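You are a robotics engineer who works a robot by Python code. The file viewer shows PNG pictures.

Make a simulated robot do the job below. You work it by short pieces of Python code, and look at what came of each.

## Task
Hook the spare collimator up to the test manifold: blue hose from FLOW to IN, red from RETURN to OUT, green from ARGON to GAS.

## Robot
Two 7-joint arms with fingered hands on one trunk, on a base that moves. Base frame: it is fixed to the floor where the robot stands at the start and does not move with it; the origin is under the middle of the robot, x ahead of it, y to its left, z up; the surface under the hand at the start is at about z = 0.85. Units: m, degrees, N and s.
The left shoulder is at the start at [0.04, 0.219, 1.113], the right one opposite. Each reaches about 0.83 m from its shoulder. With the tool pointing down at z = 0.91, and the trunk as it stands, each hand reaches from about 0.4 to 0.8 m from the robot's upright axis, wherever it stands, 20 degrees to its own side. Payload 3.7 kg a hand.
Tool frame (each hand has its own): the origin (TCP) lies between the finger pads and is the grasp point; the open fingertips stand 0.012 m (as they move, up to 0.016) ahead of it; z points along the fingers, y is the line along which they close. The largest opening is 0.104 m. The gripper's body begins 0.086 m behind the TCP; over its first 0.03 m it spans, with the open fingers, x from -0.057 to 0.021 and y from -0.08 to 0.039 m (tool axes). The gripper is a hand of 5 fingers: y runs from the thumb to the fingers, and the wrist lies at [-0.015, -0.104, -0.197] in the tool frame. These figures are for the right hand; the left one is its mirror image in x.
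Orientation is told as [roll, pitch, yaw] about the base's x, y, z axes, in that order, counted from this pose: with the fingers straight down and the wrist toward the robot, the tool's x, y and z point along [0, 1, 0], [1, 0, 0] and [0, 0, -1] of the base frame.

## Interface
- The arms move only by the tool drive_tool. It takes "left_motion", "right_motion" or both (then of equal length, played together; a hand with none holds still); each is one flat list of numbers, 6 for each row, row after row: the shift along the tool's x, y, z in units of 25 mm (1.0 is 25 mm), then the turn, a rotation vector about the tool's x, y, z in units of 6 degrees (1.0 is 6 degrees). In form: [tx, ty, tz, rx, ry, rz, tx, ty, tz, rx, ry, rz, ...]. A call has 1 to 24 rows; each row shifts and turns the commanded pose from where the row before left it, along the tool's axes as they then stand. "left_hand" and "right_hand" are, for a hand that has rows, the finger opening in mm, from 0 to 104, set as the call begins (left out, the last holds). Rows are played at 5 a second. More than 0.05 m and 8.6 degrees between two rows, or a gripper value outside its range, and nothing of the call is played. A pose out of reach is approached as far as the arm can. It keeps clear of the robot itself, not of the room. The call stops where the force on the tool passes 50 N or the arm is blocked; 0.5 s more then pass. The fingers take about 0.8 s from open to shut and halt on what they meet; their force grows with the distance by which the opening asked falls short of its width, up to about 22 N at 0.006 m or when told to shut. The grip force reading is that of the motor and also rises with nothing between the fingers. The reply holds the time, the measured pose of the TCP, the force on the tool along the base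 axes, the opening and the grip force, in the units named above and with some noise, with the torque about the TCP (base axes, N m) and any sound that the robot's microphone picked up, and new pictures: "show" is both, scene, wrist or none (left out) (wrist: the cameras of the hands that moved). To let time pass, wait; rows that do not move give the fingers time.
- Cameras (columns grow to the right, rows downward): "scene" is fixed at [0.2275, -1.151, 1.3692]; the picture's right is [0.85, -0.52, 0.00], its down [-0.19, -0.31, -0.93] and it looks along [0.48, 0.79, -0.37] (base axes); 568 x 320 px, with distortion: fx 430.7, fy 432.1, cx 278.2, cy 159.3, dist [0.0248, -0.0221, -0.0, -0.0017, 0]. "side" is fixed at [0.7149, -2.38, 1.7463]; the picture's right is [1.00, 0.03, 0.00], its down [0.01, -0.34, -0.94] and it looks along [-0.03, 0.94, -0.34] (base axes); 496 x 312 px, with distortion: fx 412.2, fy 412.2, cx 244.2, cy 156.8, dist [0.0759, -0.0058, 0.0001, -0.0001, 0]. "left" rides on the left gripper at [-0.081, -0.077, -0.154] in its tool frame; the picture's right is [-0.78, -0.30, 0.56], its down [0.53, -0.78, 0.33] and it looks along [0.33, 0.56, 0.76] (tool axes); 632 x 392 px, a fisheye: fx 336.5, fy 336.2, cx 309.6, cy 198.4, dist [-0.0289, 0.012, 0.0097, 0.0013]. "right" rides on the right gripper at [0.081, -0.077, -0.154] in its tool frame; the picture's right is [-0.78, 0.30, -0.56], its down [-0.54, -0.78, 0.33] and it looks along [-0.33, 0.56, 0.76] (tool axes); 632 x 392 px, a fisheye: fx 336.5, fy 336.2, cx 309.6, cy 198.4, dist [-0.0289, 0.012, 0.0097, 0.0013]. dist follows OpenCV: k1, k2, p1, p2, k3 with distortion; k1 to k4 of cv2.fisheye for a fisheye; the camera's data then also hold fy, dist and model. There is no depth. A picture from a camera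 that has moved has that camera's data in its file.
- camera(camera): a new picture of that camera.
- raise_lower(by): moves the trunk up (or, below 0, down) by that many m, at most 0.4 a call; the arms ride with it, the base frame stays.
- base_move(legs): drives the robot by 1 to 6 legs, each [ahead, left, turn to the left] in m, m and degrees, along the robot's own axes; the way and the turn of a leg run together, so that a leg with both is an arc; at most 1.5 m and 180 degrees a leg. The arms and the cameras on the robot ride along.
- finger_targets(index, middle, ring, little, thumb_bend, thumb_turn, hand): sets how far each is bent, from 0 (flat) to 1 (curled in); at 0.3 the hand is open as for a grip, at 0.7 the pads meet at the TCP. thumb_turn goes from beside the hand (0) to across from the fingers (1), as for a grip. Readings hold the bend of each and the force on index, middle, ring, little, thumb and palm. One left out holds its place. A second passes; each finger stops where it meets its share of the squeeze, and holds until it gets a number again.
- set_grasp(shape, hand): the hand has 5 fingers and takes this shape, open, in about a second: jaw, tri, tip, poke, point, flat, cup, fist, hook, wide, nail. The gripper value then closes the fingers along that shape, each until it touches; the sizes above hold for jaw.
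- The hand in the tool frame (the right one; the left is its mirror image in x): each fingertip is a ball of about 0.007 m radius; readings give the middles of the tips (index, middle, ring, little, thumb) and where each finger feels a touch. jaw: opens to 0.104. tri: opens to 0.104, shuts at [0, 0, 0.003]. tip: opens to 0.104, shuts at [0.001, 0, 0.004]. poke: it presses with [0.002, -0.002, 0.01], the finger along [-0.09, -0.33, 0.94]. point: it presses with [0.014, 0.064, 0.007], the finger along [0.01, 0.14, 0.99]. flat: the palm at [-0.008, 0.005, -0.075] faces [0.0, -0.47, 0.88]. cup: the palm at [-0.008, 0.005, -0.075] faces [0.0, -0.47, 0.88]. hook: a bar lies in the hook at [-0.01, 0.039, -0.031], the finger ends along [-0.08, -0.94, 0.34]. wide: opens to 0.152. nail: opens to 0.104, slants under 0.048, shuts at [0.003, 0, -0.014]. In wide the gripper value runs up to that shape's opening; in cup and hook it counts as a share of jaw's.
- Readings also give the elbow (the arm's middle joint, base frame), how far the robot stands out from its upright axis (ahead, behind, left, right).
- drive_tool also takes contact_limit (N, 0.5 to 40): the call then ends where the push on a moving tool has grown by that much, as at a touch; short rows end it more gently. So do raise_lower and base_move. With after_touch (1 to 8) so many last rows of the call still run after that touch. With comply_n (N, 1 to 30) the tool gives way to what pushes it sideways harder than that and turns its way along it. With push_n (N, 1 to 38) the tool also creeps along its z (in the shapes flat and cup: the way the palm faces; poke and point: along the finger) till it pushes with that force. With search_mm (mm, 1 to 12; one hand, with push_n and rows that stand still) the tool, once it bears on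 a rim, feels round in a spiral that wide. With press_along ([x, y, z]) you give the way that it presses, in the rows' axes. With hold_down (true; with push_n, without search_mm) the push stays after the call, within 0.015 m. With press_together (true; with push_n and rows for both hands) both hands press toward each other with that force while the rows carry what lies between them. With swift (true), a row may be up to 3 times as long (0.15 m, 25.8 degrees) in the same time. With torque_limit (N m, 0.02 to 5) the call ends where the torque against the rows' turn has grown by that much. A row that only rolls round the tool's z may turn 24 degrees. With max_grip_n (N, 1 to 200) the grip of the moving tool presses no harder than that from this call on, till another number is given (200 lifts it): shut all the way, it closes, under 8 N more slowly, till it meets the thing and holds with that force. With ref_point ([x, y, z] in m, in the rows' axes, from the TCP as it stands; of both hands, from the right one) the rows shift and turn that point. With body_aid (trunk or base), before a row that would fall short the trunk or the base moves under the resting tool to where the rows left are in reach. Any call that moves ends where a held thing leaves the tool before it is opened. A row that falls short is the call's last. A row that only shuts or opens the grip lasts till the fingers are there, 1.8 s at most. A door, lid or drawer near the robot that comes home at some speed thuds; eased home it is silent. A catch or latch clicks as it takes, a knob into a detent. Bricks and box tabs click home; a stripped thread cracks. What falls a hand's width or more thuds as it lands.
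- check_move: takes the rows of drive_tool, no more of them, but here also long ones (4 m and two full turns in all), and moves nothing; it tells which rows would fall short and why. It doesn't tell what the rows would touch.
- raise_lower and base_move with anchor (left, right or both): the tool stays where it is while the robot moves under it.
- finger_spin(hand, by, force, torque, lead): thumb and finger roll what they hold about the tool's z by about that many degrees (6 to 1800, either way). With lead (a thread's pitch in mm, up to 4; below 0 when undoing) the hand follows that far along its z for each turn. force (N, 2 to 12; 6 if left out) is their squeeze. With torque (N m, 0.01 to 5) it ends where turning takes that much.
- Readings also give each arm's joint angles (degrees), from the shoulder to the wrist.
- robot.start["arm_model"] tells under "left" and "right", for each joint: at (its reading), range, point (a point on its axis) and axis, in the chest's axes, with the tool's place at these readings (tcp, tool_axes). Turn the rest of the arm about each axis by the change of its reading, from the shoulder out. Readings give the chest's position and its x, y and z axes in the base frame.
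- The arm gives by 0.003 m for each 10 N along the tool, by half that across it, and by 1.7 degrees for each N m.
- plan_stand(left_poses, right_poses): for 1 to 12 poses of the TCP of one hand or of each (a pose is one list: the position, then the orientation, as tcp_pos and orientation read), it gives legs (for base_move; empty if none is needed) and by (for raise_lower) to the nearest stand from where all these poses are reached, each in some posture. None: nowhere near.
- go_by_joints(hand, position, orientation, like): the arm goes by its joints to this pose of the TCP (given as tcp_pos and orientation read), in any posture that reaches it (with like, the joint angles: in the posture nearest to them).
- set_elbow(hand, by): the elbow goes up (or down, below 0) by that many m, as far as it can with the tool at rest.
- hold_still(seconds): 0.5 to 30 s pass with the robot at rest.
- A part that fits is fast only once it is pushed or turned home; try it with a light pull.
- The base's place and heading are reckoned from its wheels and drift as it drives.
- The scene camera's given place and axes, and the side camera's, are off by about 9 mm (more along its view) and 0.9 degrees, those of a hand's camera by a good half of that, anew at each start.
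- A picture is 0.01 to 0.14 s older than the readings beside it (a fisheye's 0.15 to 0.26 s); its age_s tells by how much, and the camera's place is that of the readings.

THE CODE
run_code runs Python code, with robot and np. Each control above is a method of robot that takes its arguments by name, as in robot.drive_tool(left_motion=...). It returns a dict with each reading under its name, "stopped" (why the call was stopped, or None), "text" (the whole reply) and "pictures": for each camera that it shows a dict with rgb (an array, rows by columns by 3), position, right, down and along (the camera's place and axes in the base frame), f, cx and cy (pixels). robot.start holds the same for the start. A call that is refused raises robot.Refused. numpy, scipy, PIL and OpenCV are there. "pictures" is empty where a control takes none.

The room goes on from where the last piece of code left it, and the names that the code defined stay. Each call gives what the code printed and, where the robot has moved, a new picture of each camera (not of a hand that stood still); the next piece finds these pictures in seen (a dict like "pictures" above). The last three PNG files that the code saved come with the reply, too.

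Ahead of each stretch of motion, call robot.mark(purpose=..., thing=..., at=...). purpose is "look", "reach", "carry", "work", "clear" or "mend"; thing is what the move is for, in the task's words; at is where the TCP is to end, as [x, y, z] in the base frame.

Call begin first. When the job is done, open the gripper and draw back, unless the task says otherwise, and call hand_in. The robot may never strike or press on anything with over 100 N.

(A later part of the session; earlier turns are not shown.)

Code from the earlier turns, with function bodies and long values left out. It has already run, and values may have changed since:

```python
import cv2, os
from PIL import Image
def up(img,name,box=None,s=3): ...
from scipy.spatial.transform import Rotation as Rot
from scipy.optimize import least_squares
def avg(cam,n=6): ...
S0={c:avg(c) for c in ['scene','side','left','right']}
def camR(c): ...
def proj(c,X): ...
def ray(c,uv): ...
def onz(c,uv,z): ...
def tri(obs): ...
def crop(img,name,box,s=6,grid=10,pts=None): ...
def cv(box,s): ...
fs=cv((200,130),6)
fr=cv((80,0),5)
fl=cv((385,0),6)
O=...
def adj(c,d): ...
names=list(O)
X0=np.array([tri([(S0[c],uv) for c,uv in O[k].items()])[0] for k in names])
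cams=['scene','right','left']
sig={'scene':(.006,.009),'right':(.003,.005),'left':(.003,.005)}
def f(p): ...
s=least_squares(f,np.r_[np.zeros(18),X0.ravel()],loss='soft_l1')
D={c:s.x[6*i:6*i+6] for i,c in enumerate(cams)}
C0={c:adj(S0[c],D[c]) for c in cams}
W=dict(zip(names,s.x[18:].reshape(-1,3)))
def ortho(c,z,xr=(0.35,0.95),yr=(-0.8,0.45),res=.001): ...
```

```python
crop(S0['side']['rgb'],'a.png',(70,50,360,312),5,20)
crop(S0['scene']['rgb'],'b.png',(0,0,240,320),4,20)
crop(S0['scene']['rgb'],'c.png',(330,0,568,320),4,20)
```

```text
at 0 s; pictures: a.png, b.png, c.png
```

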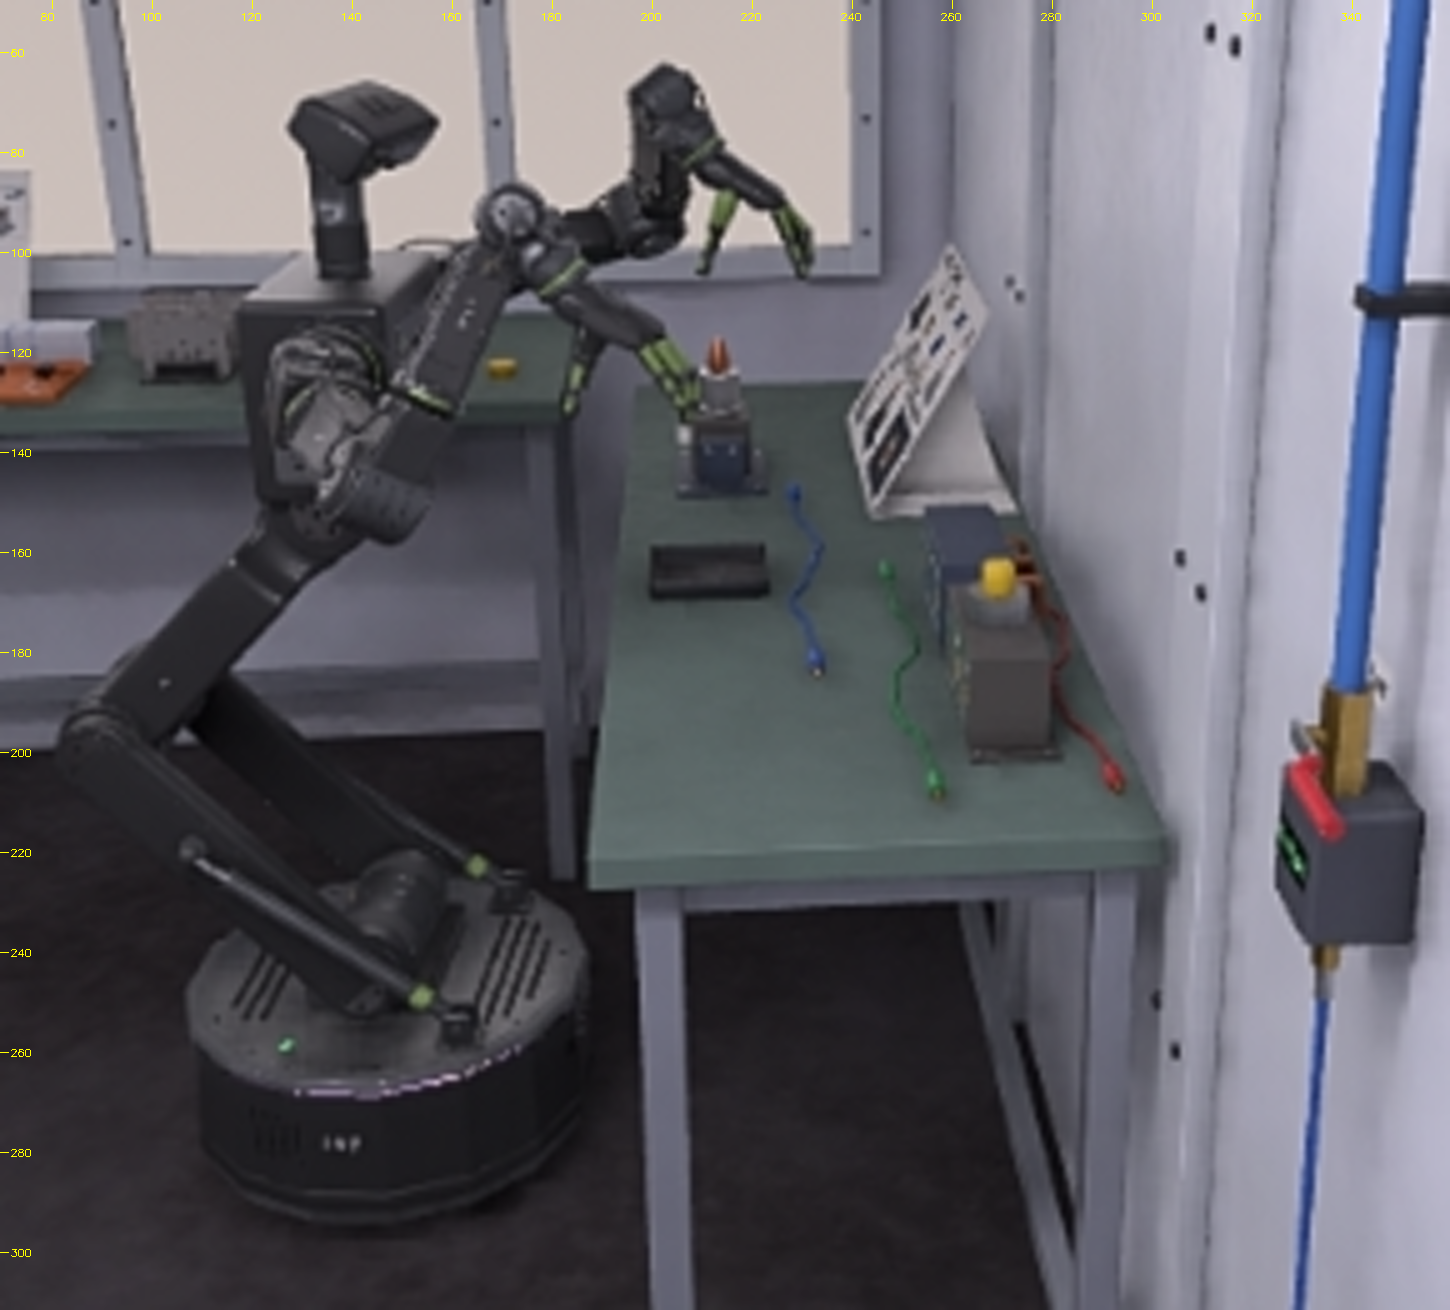

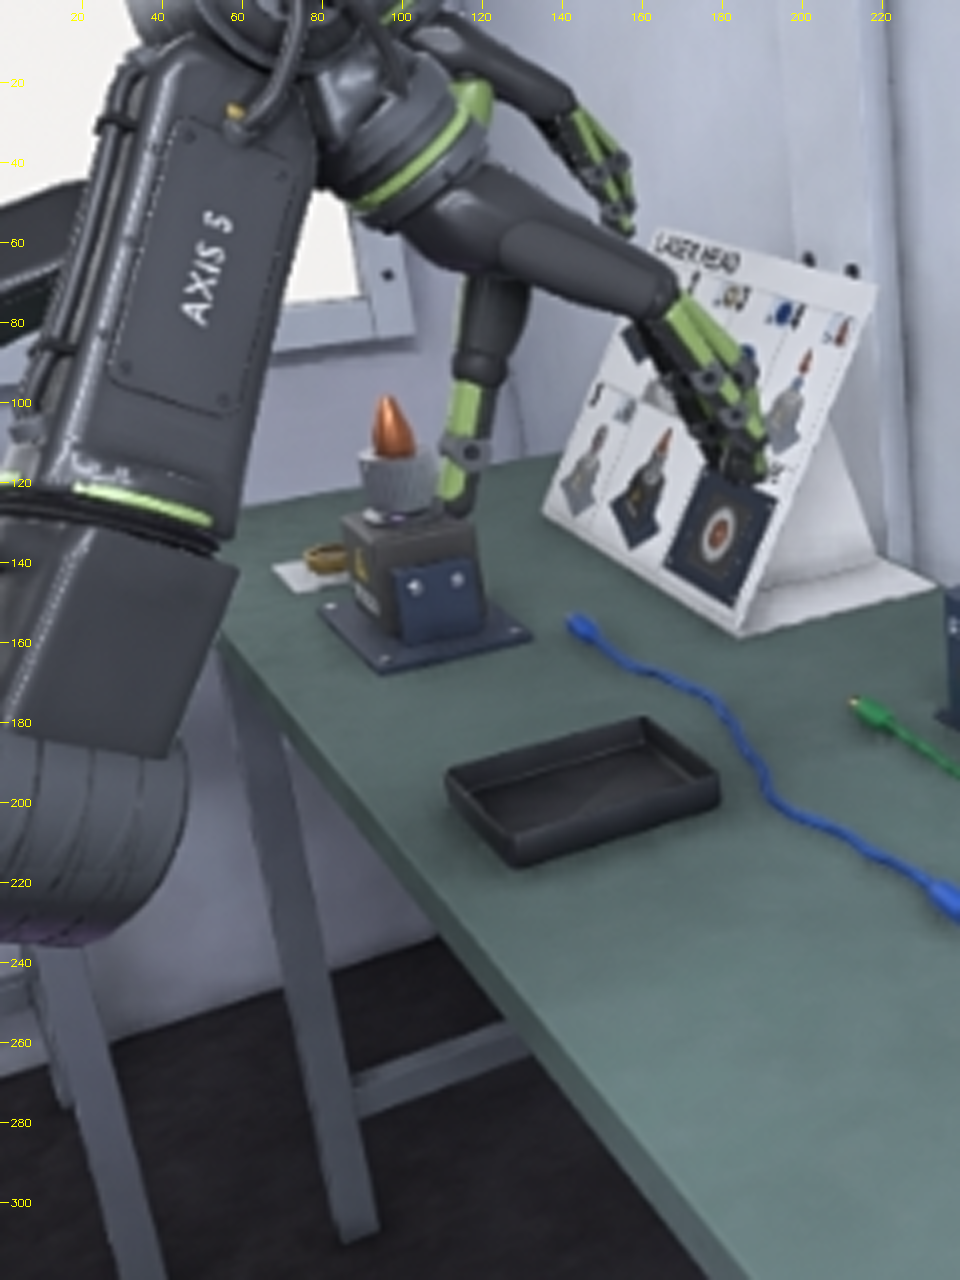

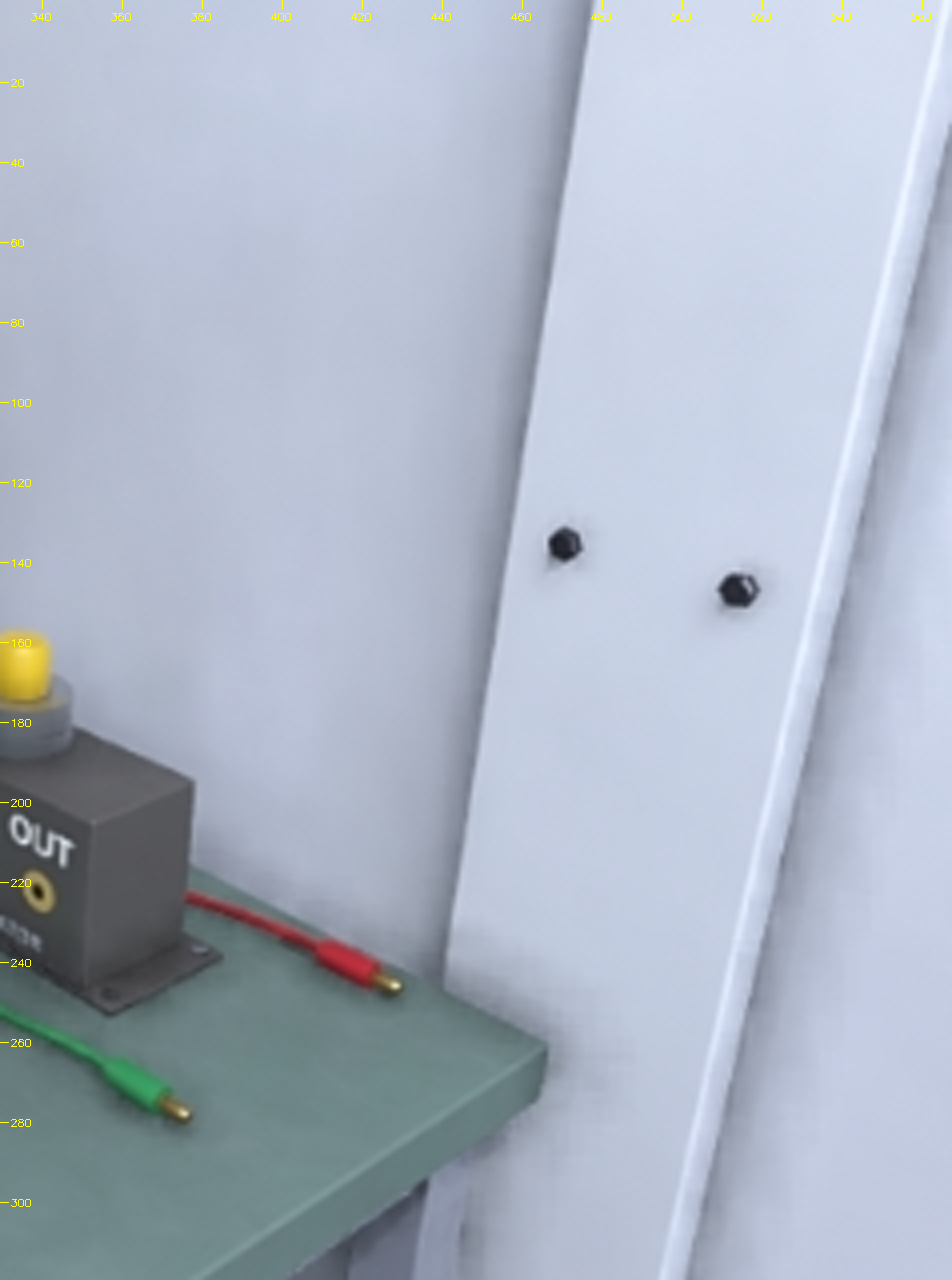

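```python
yawb=np.arctan2(W['OUT'][0]-W['FLOW'][0],W['FLOW'][1]-W['OUT'][1]); print(np.degrees(yawb))
Rb=Rot.from_euler('z',yawb).as_matrix()
toB=lambda X: np.round(np.array(X)@Rb,4)
fromB=lambda *B: Rb@np.array(B,float).ravel()
for k in names: print(k,toB(W[k]))
fa=cv((70,50),5); fb=cv((0,0),4); fc=cv((330,0),4)
sc=C0['scene']
# side camera pose refinement
sp=[(onz(sc,fs(1064,893),.852),fa(937,797)),(onz(sc,fs(1380,703),.852),fa(1119,790)),(W['bR_tip'],fa(817,675)),(W['c_br'],fa(1049,641)),(onz(sc,fc(547,1047),.846),fa(1163,832)),(onz(sc,fb(740,636),.847),fa(873,519)),(onz(sc,fb(382,672),.848),fa(678,495)),(W['m_bl'],fa(994,507)),(W['m_fl'],fa(925,508))]
def g(p):
    c=adj(S0['side'],p); return np.r_[np.concatenate([(proj(c,X)[0]-uv)/.6 for X,uv in sp]),p[:3]/.006,p[3:]/.009]
s=least_squares(g,np.zeros(6)); print(s.x,np.round(s.fun*.6,1)); C0['side']=adj(S0['side'],s.x); D['side']=s.x
sd=C0['side']
print('bolt1',[toB(a) if i==0 else a for i,a in enumerate(tri([(sc,fc(565,544)),(sd,fa(1181,558)),(C0['right'],(475.5,99))]))])
print('bolt2',[toB(a) if i==0 else a for i,a in enumerate(tri([(sc,fc(739,590)),(sd,fa(1201,593)),(C0['right'],(495,121))]))])
print('boltL',[toB(a) if i==0 else a for i,a in enumerate(tri([(sc,fb(853,270)),(sd,fa(1020,296))]))])
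print('cap',[toB(a) if i==0 else a for i,a in enumerate(tri([(sc,fs(813,180)),(sd,fa(998,562)),(C0['right'],fr(1403,468))]))])
print('nozzle',[toB(a) if i==0 else a for i,a in enumerate(tri([(sc,fb(386,395)),(sd,fa(717,338))]))])
print('poster top',[toB(a) if i==0 else a for i,a in enumerate(tri([(sc,fb(877,285)),(sd,fa(989,315))]))])
print('poster foot',toB(onz(sc,fb(740,636),.847)),toB(onz(sc,fb(936,587),.847)))
print('table corner',toB(onz(sc,fc(547,1047),.846)),toB(onz(sd,fa(590,860),.846)),toB(onz(sd,fa(637,387),.846)))
print('floor wall',toB(onz(sd,fa(1018,1022),0)),toB(onz(sd,fa(1075,1195),0)),toB(onz(sd,fa(985,900),0)))
print('tray',[toB(onz(sc,fb(*p),.87)) for p in [(447,772),(645,717),(720,775),(515,840)]])
print('laser base',[toB(onz(sc,fb(*p),.85)) for p in [(382,668),(533,633),(318,606)]])
print('stubs',[toB(onz(C0['left'],fl(*p),.93)) for p in [(283,415),(430,296),(566,186)]],toB(tri([(sc,fs(625,222)),(C0['left'],fl(566,186))])[0]))
```

```text
6.118934714487862
FLOW [ 0.6899 -0.237   0.8927]
RETURN [ 0.6898 -0.2975  0.8927]
ARGON [ 0.6898 -0.3579  0.8927]
IN [ 0.6897 -0.4889  0.8931]
GAS [ 0.6899 -0.5492  0.893 ]
OUT [ 0.6899 -0.6097  0.8931]
m_fl [ 0.691  -0.2046  0.9473]
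m_fr [ 0.6909 -0.3936  0.9467]
m_br [ 0.7697 -0.3923  0.9466]
m_bl [ 0.7695 -0.2024  0.9464]
c_fl [ 0.6909 -0.4566  0.9471]
c_bl [ 0.7705 -0.4554  0.9462]
c_br [ 0.7709 -0.6439  0.9461]
m_s1 [ 0.6994 -0.1915  0.8487]
m_s2 [ 0.6976 -0.4044  0.8492]
c_s1 [ 0.6961 -0.4429  0.8521]
c_s2 [ 0.6966 -0.657   0.8493]
gL_tip [ 0.65   -0.1333  0.8512]
gL_front [ 0.6482 -0.1496  0.8532]
gL_back [ 0.6503 -0.1848  0.8518]
bR_tip [ 0.5517 -0.4556  0.8535]
bR_front [ 0.551  -0.4411  0.853 ]
bR_back [ 0.5501 -0.4039  0.8549]
rL_tip [ 0.819  -0.1304  0.8504]
[ 0.00227076  0.01003756 -0.00100491 -0.00472792  0.00387453  0.01256453] [ 0.8  0.3  0.1 -0.   0.1 -0.6  1.   2.5 -1.2 -0.1 -0.3 -0.6  0.2  0.1
 -0.6 -0.9 -0.2 -0.6  0.2  1.  -0.1 -0.3  0.3  0.8]
bolt1 [array([ 0.8591, -0.7782,  1.0934]), [array([-0. ,  0.4]), array([ 0.2, -0.5]), array([-0.3,  0.6])]]
bolt2 [array([ 0.859 , -0.8585,  1.0931]), [array([-0.2,  0.5]), array([ 0.4, -0.7]), array([-0.4,  1. ])]]
boltL [array([0.8599, 0.1952, 1.0943]), [array([0. , 0.2]), array([-0. , -0.1])]]
cap [array([ 0.7297, -0.5502,  1.0066]), [array([-0.6,  0.6]), array([ 0.2, -0.1]), array([ 0.6, -0.2])]]
nozzle [array([0.4593, 0.2273, 1.041 ]), [array([0., 0.]), array([-0., -0.])]]
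poster top [array([0.7988, 0.0477, 1.1082]), [array([0.1, 0.5]), array([-0. , -0.2])]]
poster foot [0.649  0.0444 0.847 ] [0.8322 0.0393 0.847 ]
table corner [ 0.8367 -0.8216  0.846 ] [ 0.3311 -0.8235  0.846 ] [0.3317 0.6882 0.846 ]
floor wall [0.8671 0.1627 0.    ] [ 0.8827 -0.2343  0.    ] [0.8649 0.5172 0.    ]
tray [array([ 0.3709, -0.104 ,  0.87  ]), array([ 0.5055, -0.1051,  0.87  ]), array([ 0.5058, -0.221 ,  0.87  ]), array([ 0.3723, -0.2227,  0.87  ])]
laser base [array([0.4026, 0.1541, 0.85  ]), array([0.5195, 0.1509, 0.85  ]), array([0.4017, 0.3285, 0.85  ])]
stubs [array([ 0.788 , -0.2312,  0.93  ]), array([ 0.7881, -0.2896,  0.93  ]), array([ 0.7884, -0.3474,  0.93  ])] [ 0.8067 -0.3603  0.9089]
at 0 s; pictures: none, as the robot has not moved
```

```python
AM=robot.start['arm_model']
R0=np.array([[0,1,0],[1,0,0],[0,0,-1.]]).T
def ori2R(o): return Rot.from_euler('xyz',o,degrees=True).as_matrix()@R0
def R2ori(R): return Rot.from_matrix(R@R0.T).as_euler('xyz',degrees=True)
def fk(h,q,full=False):
    m=AM[h]; R=np.eye(3); t=np.zeros(3); pts=[]; axs=[]
    for i in range(7):
        p=np.array(m['point'][i]); a=np.array(m['axis'][i]); a=a/np.linalg.norm(a)
        pts.append(R@p+t); axs.append(R@a)
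        Ri=Rot.from_rotvec(a*np.radians(q[i]-m['at'][i])).as_matrix()
        t=t+R@(p-Ri@p); R=R@Ri
    P=R@np.array(m['tcp'])+t; T=R@np.array(m['tool_axes']).T
    return (P,T,np.array(pts),np.array(axs)) if full else (P,T)
def ik(h,P,T,q0,iters=60):
    lo,hi=np.array(AM[h]['range']).T; q=np.array(q0,float)
    for it in range(iters):
        p,R,pts,axs=fk(h,q,True)
        e=np.r_[P-p,.25*Rot.from_matrix(T@R.T).as_rotvec()]
        if np.linalg.norm(e)<2e-4: break
        J=np.r_[np.cross(axs,p-pts).T,.25*axs.T]
        free=np.ones(7,bool)
        for k in range(3):
            Jf=J*free; dq=Jf.T@np.linalg.solve(Jf@Jf.T+1e-4*np.eye(6),e)
            bad=((q<=lo+2.01)&(dq<0))|((q>=hi-2.01)&(dq>0))
            if not (bad&free).any(): break
            free&=~bad
        dq=np.degrees(dq); m=np.abs(dq).max()
        if m>15: dq*=15/m
        q=np.clip(q+dq,lo+2,hi-2)
    return q,np.linalg.norm(e)
def Bpose(u,v,z,psi,roll=0,tilt=0):
    # roll about tool x, tilt about tool y
    R=Rb@ori2R([0,0,psi])@Rot.from_euler('y',tilt,degrees=True).as_matrix()@Rot.from_euler('x',roll,degrees=True).as_matrix()
    return fromB(u,v,z),R
def chain(h,poses,stand,q0,n=8,verbose=True):
    u,v,hd,dz=stand; Rc=Rb@Rot.from_euler('z',hd,degrees=True).as_matrix(); c=fromB(u,v,1.1118+dz)
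    q=np.array(q0,float); out=[]
    for nm,(P,T) in poses:
        P1=Rc.T@(P-c); T1=Rc.T@T; p0,T0=fk(h,q); rv=Rot.from_matrix(T1@T0.T).as_rotvec(); worst=0
        for s in np.linspace(0,1,n+1)[1:]:
            q,e=ik(h,p0+(P1-p0)*s,Rot.from_rotvec(rv*s).as_matrix()@T0,q); worst=max(worst,e)
        pts=fk(h,q,True)[2]
        if verbose: print(h,nm,np.round(q),'err %.3f worst %.3f'%(e,worst),'elbow',np.round(toB(Rc@pts[3]+c),2),'wrist',np.round(toB(Rc@pts[5]+c),2))
        out.append((q.copy(),e))
    return out
qR=robot.start['right_joint angles']; qL=robot.start['left_joint angles']
for h in ['left','right']:
    p=np.array(AM[h]['point']); print(np.linalg.norm(p[3]-p[1]),np.linalg.norm(p[5]-p[3]))
for st in [(0.18,-0.1,0,0.1),(0.2,-0.27,0,0.08)]:
    print(st)
    chain('right',[('blueL',Bpose(.552,.13,.858,0)),('FLOW',Bpose(.67,-.237,.897,-90)),('blueR180',Bpose(.55,-.42,.858,-179)),('IN',Bpose(.67,-.489,.897,-90)),('redL',Bpose(.818,-.165,.858,0)),('pull',Bpose(.5,.2,1.15,0)),('OUT',Bpose(.67,-.61,.897,-90)),('greenL',Bpose(.65,-.167,.858,0))],st,qR)
    chain('left',[('blueR',Bpose(.55,-.42,.858,0)),('FLOW',Bpose(.67,-.237,.897,90)),('RET',Bpose(.67,-.297,.897,90)),('ARG',Bpose(.67,-.358,.897,90))],st,qL)
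```

```text
0.31779850534576154 0.29344979127612275
0.3177757227983283 0.29342559533892065
(0.18, -0.1, 0, 0.1)
right blueL [ 58. -21. -92.  75.  21. -94.  94.] err 0.006 worst 0.006 elbow [ 0.46 -0.19  1.06] wrist [0.45 0.11 1.05]
right FLOW [  79.   16.  -96.   81.   66. -113.  155.] err 0.000 worst 0.000 elbow [ 0.52 -0.39  1.15] wrist [ 0.65 -0.13  1.09]
right blueR180 [  92.   34. -145.   57.  140.  -93.  170.] err 0.095 worst 0.095 elbow [ 0.49 -0.49  1.21] wrist [ 0.72 -0.47  1.02]
right IN [ 109.   38. -145.   91.   80.  -75.  142.] err 0.000 worst 0.000 elbow [ 0.46 -0.51  1.28] wrist [ 0.65 -0.38  1.09]
right redL [  94.    7. -136.   64.   70.  -35.   82.] err 0.000 worst 0.000 elbow [ 0.53 -0.34  1.22] wrist [ 0.71 -0.18  1.06]
right pull [ 138.  -21. -100.   82.  102.  -70.  108.] err 0.078 worst 0.078 elbow [ 0.41 -0.18  1.42] wrist [0.42 0.1  1.36]
right OUT [ 108.   51. -145.   81.   74.  -70.  125.] err 0.000 worst 0.000 elbow [ 0.42 -0.56  1.26] wrist [ 0.65 -0.51  1.09]
right greenL [ 101.   16. -136.  109.   40.  -56.  120.] err 0.000 worst 0.000 elbow [ 0.52 -0.39  1.26] wrist [ 0.55 -0.18  1.06]
left blueR [  51.  -21.  -85.   67.   14. -100.   93.] err 0.154 worst 0.154 elbow [ 0.44 -0.01  1.03] wrist [ 0.48 -0.3   1.03]
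left FLOW [  71.  -21.  -80.   45.   50. -113.  154.] err 0.061 worst 0.061 elbow [ 0.49 -0.01  1.12] wrist [ 0.63 -0.27  1.11]
left RET [  73.  -21.  -82.   45.   56. -113.  162.] err 0.119 worst 0.119 elbow [ 0.49 -0.01  1.13] wrist [ 0.64 -0.27  1.11]
left ARG [  72.  -21.  -80.   48.   56. -109.  166.] err 0.163 worst 0.163 elbow [ 0.49 -0.01  1.13] wrist [ 0.63 -0.27  1.12]
(0.2, -0.27, 0, 0.08)
right blueL [ 54. -21. -89.  69.  23. -93.  97.] err 0.193 worst 0.193 elbow [ 0.47 -0.36  1.02] wrist [ 0.49 -0.06  1.01]
right FLOW [  83.  -13. -101.   57.   78. -113.  159.] err 0.000 worst 0.000 elbow [ 0.54 -0.4   1.15] wrist [ 0.65 -0.13  1.09]
right blueR180 [  95.   21. -145.   66.  154.  -86.  170.] err 0.155 worst 0.155 elbow [ 0.54 -0.59  1.2 ] wrist [ 0.74 -0.5   1.  ]
right IN [ 113.   13. -145.   95.   99.  -76.  158.] err 0.000 worst 0.000 elbow [ 0.53 -0.55  1.3 ] wrist [ 0.65 -0.38  1.09]
right redL [  90.  -18. -133.   43.   83.  -46.   77.] err 0.000 worst 0.000 elbow [ 0.54 -0.38  1.18] wrist [ 0.71 -0.18  1.06]
right pull [120. -21. -79.  74.  73. -77. 115.] err 0.239 worst 0.265 elbow [ 0.49 -0.36  1.34] wrist [ 0.46 -0.07  1.39]
right OUT [  96.   46. -117.   98.   69.  -97.  145.] err 0.000 worst 0.000 elbow [ 0.47 -0.7   1.21] wrist [ 0.65 -0.51  1.09]
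right greenL [  90.   -4. -116.   91.   50.  -73.  110.] err 0.000 worst 0.000 elbow [ 0.55 -0.45  1.18] wrist [ 0.55 -0.18  1.06]
left blueR [  67.  -10.  -98.   97.   31. -100.  105.] err 0.000 worst 0.000 elbow [ 0.52 -0.12  1.07] wrist [ 0.45 -0.4   1.06]
left FLOW [  84.   -1. -101.   71.   77. -113.  162.] err 0.000 worst 0.000 elbow [ 0.55 -0.07  1.16] wrist [ 0.66 -0.34  1.09]
left RET [  84.  -13. -102.   57.   78. -113.  159.] err 0.000 worst 0.000 elbow [ 0.54 -0.14  1.15] wrist [ 0.66 -0.4   1.09]
left ARG [  81.  -21.  -98.   47.   73. -113.  157.] err 0.016 worst 0.016 elbow [ 0.52 -0.18  1.15] wrist [ 0.65 -0.44  1.1 ]
at 0 s; pictures: none, as the robot has not moved
```

```python
rng=np.random.default_rng(0)
def allik(h,pose,stand,N=25):
    u,v,hd,dz=stand; Rc=Rb@Rot.from_euler('z',hd,degrees=True).as_matrix(); c=fromB(u,v,1.1118+dz)
    P1=Rc.T@(pose[0]-c); T1=Rc.T@pose[1]; lo,hi=np.array(AM[h]['range']).T; best={}
    for i in range(N):
        q0=np.array([rng.uniform(40,130),rng.uniform(0,80),rng.uniform(-140,-20),rng.uniform(40,110),rng.uniform(-150,150),rng.choice([-70,70]),rng.uniform(-150,150)])
        q,e=ik(h,P1,T1,q0,40)
        if e<1e-3:
            mg=np.minimum(q-lo,hi-q).min(); key=(q[5]>0)
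            if key not in best or mg>best[key][0]: best[key]=(mg,q,toB(Rc@fk(h,q,True)[2][3]+c))
    return best
PS=[('blueL',Bpose(.552,.13,.858,0)),('FLOW',Bpose(.67,-.237,.897,-90)),('blueR180',Bpose(.55,-.42,.858,-179)),('IN',Bpose(.67,-.489,.897,-90)),('redL',Bpose(.818,-.165,.858,0)),('OUT',Bpose(.67,-.61,.897,-90)),('greenL',Bpose(.65,-.167,.858,0)),('greenR180',Bpose(.65,-.72,.858,-179)),('free-90',Bpose(.62,-.13,.858,-90)),('free-140',Bpose(.62,-.13,.858,-140))]
import time;t=time.time()
for st in [(0.2,-0.05,0,0.11),(0.2,-0.2,0,0.11)]:
    print(st)
    for nm,p in PS:
        b=allik('right',p,st,16)
        print(nm,' | '.join('m%.0f %s el%s'%(m,np.round(q).astype(int),np.round(e,2)) for k,(m,q,e) in sorted(b.items())))
print(time.time()-t)
```

```text
(0.2, -0.05, 0, 0.11)
blueL m10 [ 56 -13 -94  88  20 -99  98] el[ 0.49 -0.18  1.05] | m3 [  83  -20 -117   88 -131   82  -59] el[ 0.53 -0.14  1.18]
FLOW m11 [  98   18 -126   91   85  -91  161] el[ 0.54 -0.35  1.25] | m18 [  99   17 -129   91  -93   89  -18] el[ 0.54 -0.35  1.26]
blueR180 m17 [  93   54 -128   87  112  -88 -155] el[ 0.44 -0.51  1.22] | m16 [  75   58 -101   87  -79   99   28] el[ 0.42 -0.53  1.17]
IN m20 [ 78  59 -97  92  53 -95 128] el[ 0.41 -0.53  1.18] | m20 [  80   59 -100   92 -126   95  -51] el[ 0.42 -0.53  1.19]
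redL m48 [ 67  25 -84  74  39 -59  61] el[ 0.51 -0.38  1.11] | m32 [  85   22 -115   74 -128   46 -103] el[ 0.54 -0.37  1.19]
OUT m29 [ 68  66 -83  79  48 -86 109] el[ 0.38 -0.55  1.17] | m32 [  78   66  -97   79 -128   83  -68] el[ 0.38 -0.55  1.19]
greenL m29 [  84   36 -118  115   30  -67  102] el[ 0.5  -0.44  1.19] | m16 [  93   31 -129  115 -148   62  -69] el[ 0.52 -0.42  1.23]
greenR180 
free-90 m2 [  73   10 -100   87   68 -113  170] el[ 0.54 -0.3   1.13] | m18 [  88    5 -119   87  -95   97   -6] el[ 0.55 -0.28  1.2 ]
free-140 m13 [  81    6 -109   68  103 -102 -158] el[ 0.55 -0.28  1.17] | m21 [  88    3 -123   68  -64   94   19] el[ 0.56 -0.27  1.2 ]
(0.2, -0.2, 0, 0.11)
blueL 
FLOW m11 [ 101  -11 -135   71  107  -87  161] el[ 0.54 -0.34  1.27] | m17 [  92   -4 -119   71  -88   98  -17] el[ 0.55 -0.38  1.22]
blueR180 m25 [  81   41 -109   93  110  -90 -132] el[ 0.49 -0.61  1.18] | m18 [ 71  42 -95  93 -76  97  50] el[ 0.47 -0.62  1.14]
IN m10 [ 105   30 -137   96   82  -82  155] el[ 0.51 -0.56  1.28] | m23 [  96   36 -124   96 -106   92  -27] el[ 0.5  -0.59  1.24]
redL m25 [ 73   2 -95  56  43 -59  71] el[ 0.54 -0.41  1.13] | m22 [  83   -1 -116   56 -121   50 -100] el[ 0.55 -0.39  1.18]
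OUT m12 [  30   -2   19   94  -48 -103   54] el[ 0.41 -0.41  0.96] | m14 [  71   56  -88   94 -130  101  -51] el[ 0.42 -0.67  1.16]
greenL m34 [  73   12 -103  100   33  -81  100] el[ 0.54 -0.47  1.13] | m25 [  89    6 -122  100 -137   69  -65] el[ 0.56 -0.43  1.21]
greenR180 
free-90 m3 [  72  -19 -101   54   70 -112  165] el[ 0.52 -0.3   1.13] | m3 [  76  -20 -108   54 -101  108  -14] el[ 0.52 -0.29  1.15]
free-140 
11.638531684875488
at 0 s; pictures: none, as the robot has not moved
```

```python
qf=[75,58,-101,87,-79,99,28]
seq=[('blueR',Bpose(.55,-.424,.858,-179)),('IN',Bpose(.67,-.489,.897,-90)),('blueL',Bpose(.552,.03,.858,0)),('FLOW',Bpose(.67,-.237,.897,-90)),('overred',Bpose(.8,-.165,1.0,0)),('redL',Bpose(.818,-.165,.858,0)),
('peel1',Bpose(.81,-.35,1.15,-20,roll=-20)),('peel2',Bpose(.78,-.65,1.36,-45,roll=-45)),('peel3',Bpose(.55,-.7,1.35,-60,roll=-45)),('RET',Bpose(.67,-.297,.897,-90)),('redfree',Bpose(.62,-.70,.858,-110)),('OUT',Bpose(.67,-.61,.897,-90)),
('greenL',Bpose(.65,-.167,.858,0)),('pull',Bpose(.6,.15,1.28,30,roll=-40)),('GAS',Bpose(.67,-.549,.897,-90)),('gfree',Bpose(.6,-.12,.858,-170)),('ARG',Bpose(.67,-.358,.897,-90))]
for st in [(0.19,-0.05,0,0.11),(0.19,-0.1,0,0.11)]:
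    print(st); chain('right',seq,st,qf)
print(np.round(toB(Bpose(0,0,0,0,roll=-45)[1].T),2))
```

```text
(0.19, -0.05, 0, 0.11)
right blueR [  76.   57. -101.   84.  -79.  100.   26.] err 0.000 worst 0.000 elbow [ 0.41 -0.52  1.17] wrist [ 0.65 -0.41  1.06]
right IN [  88.   56. -112.   90. -121.   90.  -49.] err 0.000 worst 0.000 elbow [ 0.42 -0.52  1.21] wrist [ 0.66 -0.38  1.09]
right blueL [  81.   -1. -115.  107. -141.   87.  -59.] err 0.000 worst 0.000 elbow [ 0.54 -0.24  1.16] wrist [0.45 0.01 1.06]
right FLOW [  79.   25.  -99.   88. -115.  110.  -26.] err 0.000 worst 0.000 elbow [ 0.52 -0.38  1.17] wrist [ 0.65 -0.13  1.09]
right overred [  94.   29. -101.   85. -119.   63. -114.] err 0.000 worst 0.000 elbow [ 0.51 -0.41  1.24] wrist [ 0.7  -0.18  1.2 ]
right redL [  79.   23. -105.   71. -130.   49. -110.] err 0.000 worst 0.000 elbow [ 0.52 -0.37  1.16] wrist [ 0.71 -0.18  1.06]
right peel1 [ 107.   52.  -99.   98. -133.   72. -106.] err 0.000 worst 0.000 elbow [ 0.43 -0.5   1.28] wrist [ 0.65 -0.31  1.3 ]
right peel2 [ 122.   66.  -97.   77. -149.   65. -122.] err 0.000 worst 0.000 elbow [ 0.36 -0.55  1.3 ] wrist [ 0.62 -0.51  1.43]
right peel3 [ 134.   95.  -90.  111. -154.   89. -132.] err 0.000 worst 0.000 elbow [ 0.22 -0.58  1.22] wrist [ 0.43 -0.52  1.42]
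right RET [  93.   30. -119.   92. -105.   95.  -25.] err 0.000 worst 0.000 elbow [ 0.51 -0.41  1.23] wrist [ 0.65 -0.19  1.09]
right redfree [  88.   61. -127.   57. -106.   70.  -62.] err 0.000 worst 0.000 elbow [ 0.4  -0.54  1.21] wrist [ 0.64 -0.6   1.06]
right OUT [  98.   60. -128.   76. -115.   73.  -64.] err 0.000 worst 0.000 elbow [ 0.4  -0.54  1.23] wrist [ 0.66 -0.51  1.09]
right greenL [  93.   31. -129.  113. -147.   60.  -70.] err 0.000 worst 0.000 elbow [ 0.51 -0.42  1.23] wrist [ 0.55 -0.18  1.06]
right pull [ 128.    1.  -92.  109. -134.   71.  -80.] err 0.000 worst 0.000 elbow [ 0.48 -0.25  1.42] wrist [0.43 0.03 1.36]
right GAS [  96.   58. -124.   84. -117.   80.  -55.] err 0.000 worst 0.000 elbow [ 0.41 -0.53  1.23] wrist [ 0.66 -0.44  1.09]
right gfree [  77.   11. -101.   66.  -70.   98.   45.] err 0.000 worst 0.000 elbow [ 0.53 -0.31  1.15] wrist [ 0.7  -0.09  1.06]
right ARG [  93.   39. -119.   94. -110.   94.  -32.] err 0.000 worst 0.000 elbow [ 0.49 -0.45  1.23] wrist [ 0.66 -0.25  1.09]
(0.19, -0.1, 0, 0.11)
right blueR [  75.   53. -100.   88.  -77.   99.   34.] err 0.000 worst 0.000 elbow [ 0.43 -0.56  1.17] wrist [ 0.65 -0.41  1.06]
right IN [  89.   51. -112.   93. -118.   93.  -43.] err 0.000 worst 0.000 elbow [ 0.44 -0.55  1.21] wrist [ 0.66 -0.38  1.09]
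right blueL [  81.  -10. -115.   98. -136.   85.  -60.] err 0.000 worst 0.000 elbow [ 0.53 -0.24  1.17] wrist [0.45 0.01 1.06]
right FLOW [  79.   17.  -99.   83. -113.  111.  -23.] err 0.000 worst 0.000 elbow [ 0.53 -0.39  1.16] wrist [ 0.65 -0.13  1.09]
right overred [  94.   22. -101.   82. -119.   64. -110.] err 0.000 worst 0.000 elbow [ 0.53 -0.42  1.24] wrist [ 0.7  -0.18  1.2 ]
right redL [  80.   16. -106.   67. -130.   51. -107.] err 0.000 worst 0.000 elbow [ 0.53 -0.38  1.16] wrist [ 0.71 -0.18  1.06]
right peel1 [ 108.   45. -101.   99. -133.   75. -100.] err 0.000 worst 0.000 elbow [ 0.46 -0.53  1.29] wrist [ 0.65 -0.31  1.3 ]
right peel2 [ 125.   63. -101.   84. -149.   72. -116.] err 0.000 worst 0.000 elbow [ 0.36 -0.59  1.31] wrist [ 0.62 -0.51  1.43]
right peel3 [ 139.   92.  -95.  118. -154.   98. -128.] err 0.000 worst 0.000 elbow [ 0.23 -0.64  1.23] wrist [ 0.43 -0.52  1.42]
right RET [  95.   21. -122.   89.  -98.   94.  -21.] err 0.000 worst 0.000 elbow [ 0.53 -0.41  1.24] wrist [ 0.65 -0.19  1.09]
right redfree [  94.   60. -135.   69. -106.   73.  -52.] err 0.000 worst 0.000 elbow [ 0.4  -0.58  1.22] wrist [ 0.64 -0.6   1.06]
right OUT [ 102.   56. -134.   83. -113.   75.  -55.] err 0.000 worst 0.000 elbow [ 0.41 -0.57  1.25] wrist [ 0.66 -0.51  1.09]
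right greenL [  96.   20. -131.  110. -143.   61.  -63.] err 0.000 worst 0.000 elbow [ 0.53 -0.41  1.24] wrist [ 0.55 -0.18  1.06]
right pull [ 131.   -8.  -95.   99. -132.   68.  -79.] err 0.000 worst 0.000 elbow [ 0.46 -0.25  1.43] wrist [0.43 0.03 1.36]
right GAS [  99.   53. -128.   89. -114.   82.  -47.] err 0.000 worst 0.000 elbow [ 0.43 -0.56  1.24] wrist [ 0.66 -0.44  1.09]
right gfree [  78.    2. -104.   59.  -66.   97.   45.] err 0.000 worst 0.000 elbow [ 0.54 -0.31  1.15] wrist [ 0.7  -0.09  1.06]
right ARG [  95.   31. -121.   93. -104.   94.  -26.] err 0.000 worst 0.000 elbow [ 0.51 -0.46  1.24] wrist [ 0.66 -0.25  1.09]
[[-0.    1.    0.  ]
 [ 0.71 -0.    0.71]
 [ 0.71 -0.   -0.71]]
at 0 s; pictures: none, as the robot has not moved
```

```python
from scipy.interpolate import PchipInterpolator, CubicSpline
from scipy.spatial.transform import Slerp
last=robot.start
def pose(h='right',r=None):
    r=r or last; return np.array(r[h+'_tcp_pos'],float),ori2R(r[h+'_orientation'])
def samples(start,wps,vmax=.035,wmax=7.0,nmin=3):
    Ps=[start[0]]+[w[0] for w in wps]; Rs=Rot.from_matrix([start[1]]+[w[1] for w in wps])
    d=[max(np.linalg.norm(Ps[i+1]-Ps[i])/vmax,np.degrees((Rs[i+1]*Rs[i].inv()).magnitude())/wmax,1e-3) for i in range(len(wps))]
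    s=np.r_[0,np.cumsum(d)]; L=s[-1]; sp=PchipInterpolator(s,np.array(Ps)); sl=Slerp(s,Rs)
    n=max(nmin,int(np.ceil(L+1.5)))
    while True:
        w=np.ones(n); w[0]=.5; w[-1]=.35
        if n>4: w[-2]=.7; w[1]=.9
        ss=np.minimum(np.cumsum(w)/w.sum()*L,L); out=[(sp(x),sl(x).as_matrix()) for x in ss]
        rw=np.array(rows(start,out)).reshape(-1,6)
        if np.linalg.norm(rw[:,:3],axis=1).max()*.025<min(.049,vmax*1.35) and np.linalg.norm(rw[:,3:],axis=1).max()*6<8.4: return out
        n+=1
def rows(start,poses):
    P,R=start; out=[]
    for p,r in poses:
        out+=list(R.T@(p-P)/.025)+list(np.degrees(Rot.from_matrix(R.T@r).as_rotvec())/6); P,R=p,r
    return [float(x) for x in out]
def status(r=None,h='right'):
    r=r or last; P,R=pose(h,r)
    print(h,'B',toB(P),'ori',np.round(R2ori(Rb.T@R),1),'F',np.round(toB(r[h+'_wrist_force']),1),'w',r[h+'_grip_width'],'gf',r[h+'_gripper_force'],'q',np.round(r[h+'_joint angles']),'stop',r['stopped'],'t',r['time_s'])
def go(wps,h='right',hand=None,vmax=.035,wmax=7.0,nmin=3,check=True,**kw):
    global last
    st=pose(h); S=samples(st,wps,vmax,wmax,nmin); rw=rows(st,S)
    nch=int(np.ceil(len(S)/24)); k=int(np.ceil(len(S)/nch))
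    for i in range(nch):
        a={h+'_motion':rw[6*k*i:6*k*(i+1)]}
        if hand is not None and i==0: a[h+'_hand']=hand
        last=robot.drive_tool(**a,**kw)
        if last['stopped']: break
    status(h=h); return last
def chk(wps,h='right',**kw):
    st=pose(h); S=samples(st,wps,**kw); print(len(S),'rows')
    if len(S)>24: S=[S[int(i)] for i in np.linspace(0,len(S)-1,24)]
    print(robot.check_move(**{h+'_motion':rows(st,S)})['text'])
Lpark=(np.array([0.35,0.42,1.17]),ori2R([0,0,-45]))
chk([Lpark],'left')
Pt=np.array([.36,-.364,-.17]); Tt=ori2R([0,0,-179])
qt,e=ik('right',Pt,Tt,[76,57,-101,84,-79,100,26]); print(qt,e)
for s_ in np.linspace(0,1,11):
    q=np.array(qR)*(1-s_)+qt*s_; P,T,pts,_=fk('right',q,True); print(np.round(P+[0,0,1.222],2),np.round(pts[5]+[0,0,1.222],2),np.round(pts[3]+[0,0,1.222],2))
```

```text
14 rows
every row is in reach
left fingertips at the last pose, as now bent (base frame): [[0.386, 0.376, 1.167], [0.398, 0.387, 1.166], [0.411, 0.399, 1.17], [0.42, 0.412, 1.189], [0.307, 0.463, 1.168]]
[ 115.23677306   58.52498962 -120.47459241   93.81025997  -58.50884447
  112.86154251   32.15855316] 4.640747104253296e-05
[ 0.41 -0.4   1.26] [ 0.3  -0.41  1.46] [ 0.18 -0.5   1.21]
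[ 0.5 -0.4  1.3] [ 0.33 -0.4   1.45] [ 0.18 -0.5   1.22]
[ 0.57 -0.39  1.35] [ 0.36 -0.38  1.43] [ 0.19 -0.5   1.22]
[ 0.61 -0.36  1.41] [ 0.38 -0.36  1.41] [ 0.19 -0.49  1.23]
[ 0.62 -0.3   1.44] [ 0.4  -0.35  1.39] [ 0.2  -0.49  1.24]
[ 0.6  -0.22  1.43] [ 0.42 -0.34  1.37] [ 0.2  -0.49  1.25]
[ 0.57 -0.16  1.37] [ 0.44 -0.33  1.35] [ 0.2  -0.49  1.26]
[ 0.53 -0.13  1.27] [ 0.45 -0.33  1.32] [ 0.21 -0.48  1.26]
[ 0.48 -0.16  1.15] [ 0.46 -0.33  1.3 ] [ 0.21 -0.48  1.27]
[ 0.42 -0.25  1.07] [ 0.46 -0.34  1.27] [ 0.21 -0.48  1.28]
[ 0.36 -0.36  1.05] [ 0.46 -0.35  1.25] [ 0.21 -0.48  1.29]
at 0 s; pictures: scene, side
```

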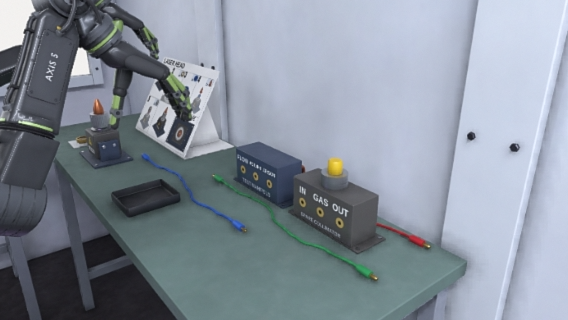

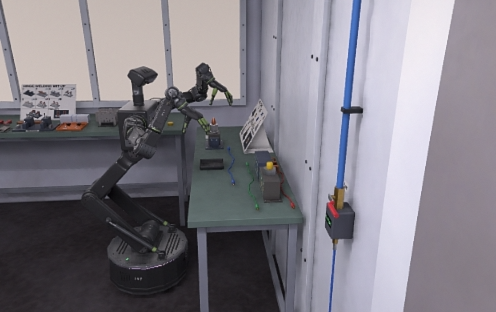

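```python
robot.mark(purpose='reach',thing='blue hose',at=[float(x) for x in fromB(.55,-.424,.99)])
last=robot.raise_lower(by=0.11); status(); 
Lp=(np.array([0.35,0.42,1.27]),ori2R([0,0,-45]))
go([Lp],'left')
Pt=np.array([.36,-.364,.99-1.222]); Tt=ori2R([0,0,-179])
qt,e=ik('right',Pt,Tt,[85,57,-101,84,-79,100,26]); print(qt,e)
try:
    last=robot.go_by_joints(hand='right',position=[.36,-.364,.99],orientation=[0,0,-179],like=[float(x) for x in qt]); print(last['text'])
except robot.Refused as ex: print('refused',ex)
```

```text
right B [ 0.3696 -0.4462  1.2585] ori [ 0.2  0.1 -6.1] F [ 0.5 -0.4  0.3] w 0.1038 gf 0.0 q [  76.   66.  -19.  104.   76. -115.   23.] stop None t 1.9
left B [0.3901 0.382  1.2703] ori [  0.1  -0.4 -50.7] F [-0.3  0.  -0.2] w 0.104 gf 0.0 q [ 100.   83.  -50.   93.  114. -106.  -20.] stop None t 5.8
[  93.38218135   61.00953381 -101.38862319   93.62283224  -68.87679525
  112.99483496   33.97496992] 4.2068854033317643e-07
time_s: 12.0
left_tcp_pos: [0.3475, 0.4213, 1.2702]
left_orientation: [-0.1, -0.2, -44.8]
left_wrist_force: [0.6, -0.2, 0.6]
left_wrist_torque: [0.03, -0.01, -0.01]
left_grip_width: 0.104
left_gripper_force: 0.0
left_shape: jaw
left_bend: [0.3, 0.3, 0.3, 0.3, 0.3, 0.97]
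left_finger forces: [0.1, 0.1, 0.1, 0.1, 0.0, 0.1]
left_fingertips: [[-0.006, 0.0579, 0.0031], [0.0105, 0.0587, 0.0038], [0.0273, 0.0593, -0.0002], [0.0429, 0.0569, -0.0192], [0.0004, -0.0588, 0.0022]]
left_joint angles: [97.3, 83.1, -48.1, 94.0, 114.6, -105.0, -20.3]
left_elbow: [0.0908, 0.5328, 1.2468]
right_tcp_pos: [0.361, -0.3643, 0.9896]
right_orientation: [0.1, 0.0, -179.1]
right_wrist_force: [-0.1, -0.4, 0.6]
right_wrist_torque: [-0.01, 0.0, 0.02]
right_grip_width: 0.1041
right_gripper_force: 0.0
right_shape: jaw
right_bend: [0.3, 0.3, 0.3, 0.3, 0.3, 0.97]
right_finger forces: [0.1, 0.1, 0.0, 0.0, 0.0, 0.1]
right_fingertips: [[0.006, 0.058, 0.0034], [-0.0107, 0.0593, 0.0041], [-0.027, 0.059, 0.0], [-0.0432, 0.057, -0.019], [0.0015, -0.0587, 0.0014]]
right_joint angles: [93.7, 61.4, -101.9, 94.7, -68.8, 112.3, 34.6]
right_elbow: [0.2089, -0.4883, 1.2353]
trunk travel left (down, up): [-0.46, 0.011]
robot x, y, heading: [-0.0008, -0.0013, -0.1]
stands out: [0.527, 0.296, 0.591, 0.557]
chest position: [0.0028, 0.0005, 1.2238]
chest axes: [[1.0, 0.0, -0.0016], [0.0, 1.0, -0.0005], [0.0016, 0.0005, 1.0]]
at 12 s; pictures: scene, right, left, side
```

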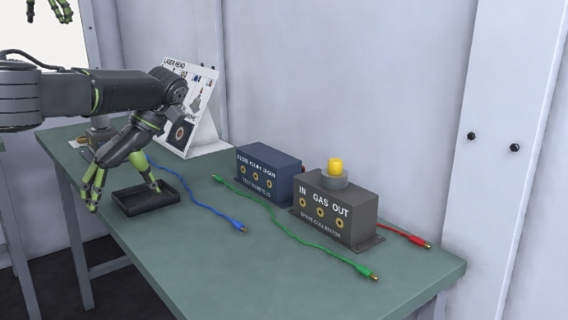

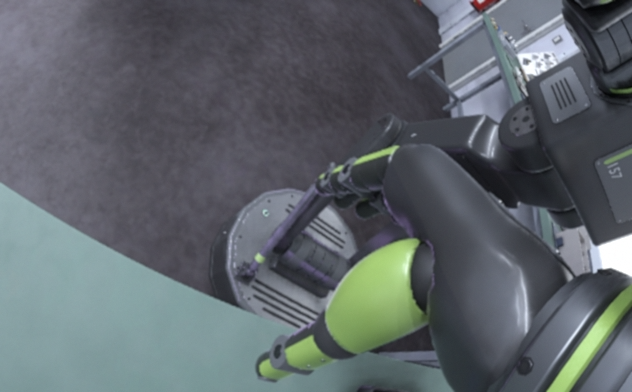

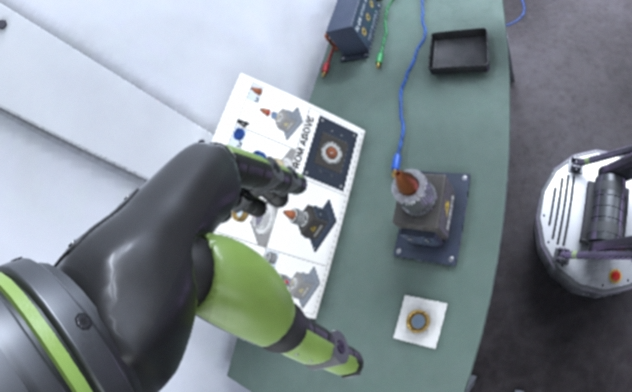

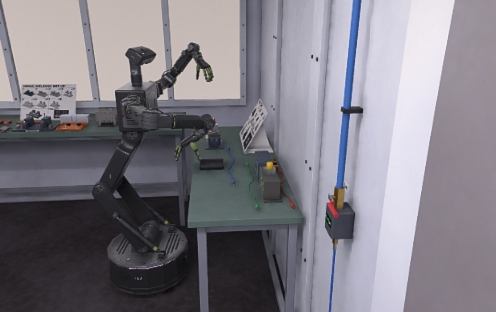

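```python
S1={c:avg(c,4) for c in ['left','right','scene']}; L1=last
last=robot.base_move(legs=[[0.194,-0.048,6.2]]); print(last['robot x, y, heading'],last['stopped']); status()
last=robot.set_grasp(shape='tri',hand='right'); status(); print(last['right_fingertips'],last['right_bend'])
S2={c:avg(c,4) for c in ['left','right','scene']}; L2=last
```

```text
[0.1995, -0.0337, 6.1] None
right B [ 0.5553 -0.4231  0.9884] ori [   0.    0. -179.] F [ 0.3 -0.1  0.2] w 0.1041 gf 0.0 q [  94.   62. -102.   95.  -69.  112.   35.] stop None t 14.3
right B [ 0.5541 -0.4227  0.9893] ori [ 0.00e+00  1.00e-01 -1.79e+02] F [-0.  -0.1  0.1] w 0.1018 gf 0.1 q [  94.   62. -102.   95.  -69.  112.   35.] stop None t 15.2
[[0.0092, 0.0575, 0.0032], [-0.0093, 0.0593, 0.004], [-0.0248, -0.0073, -0.0492], [-0.0364, -0.0084, -0.0558], [0.0015, -0.0587, 0.0014]] [0.31, 0.3, 0.92, 0.93, 0.3, 0.97]
at 15 s; pictures: scene, right, left, side
```

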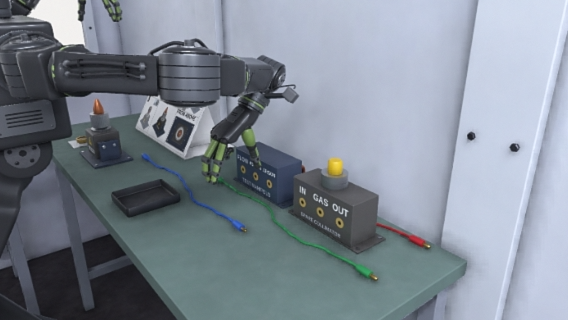

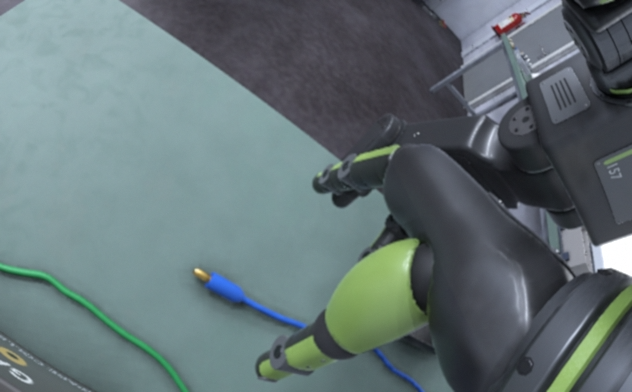

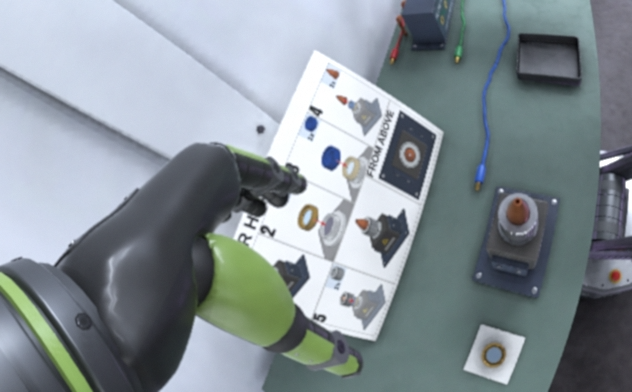

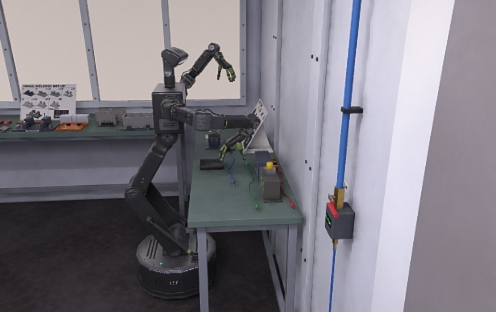

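```python
rc=adj(S2['right'],D['right'])
P_,R_=pose()
tips=np.array(last['right_fingertips'])@R_.T+P_
pts=proj(rc,[W['bR_tip'],W['bR_front'],W['bR_back'],W['GAS'],W['IN'],W['OUT']]+list(tips))
crop(S2['right']['rgb'],'a.png',(0,150,400,392),4,20,pts)
crop(S2['scene']['rgb'],'b.png',(180,40,340,240),6,20,proj(sc,list(tips)+[rc['position']]))
a=crop(S1['left']['rgb'],None,(300,0,540,360),3,20); b=crop(S2['left']['rgb'],None,(370,0,610,360),3,20)
Image.fromarray(np.hstack([a,b])).save('c.png')
print(pts)
```

```text
[[195.6119439  264.40725113]
 [209.39138937 272.04755058]
 [244.63326178 290.43894059]
 [ 16.64102215 350.29782238]
 [ 92.00068921 395.17667436]
 [-50.69521268 299.5054018 ]
 [320.42006555 176.15533256]
 [341.32955417 189.85502708]
 [399.67349647 274.55508813]
 [424.01250779 283.7207548 ]
 [269.42205831 354.76212662]]
at 15 s; pictures: a.png, b.png, c.png
```

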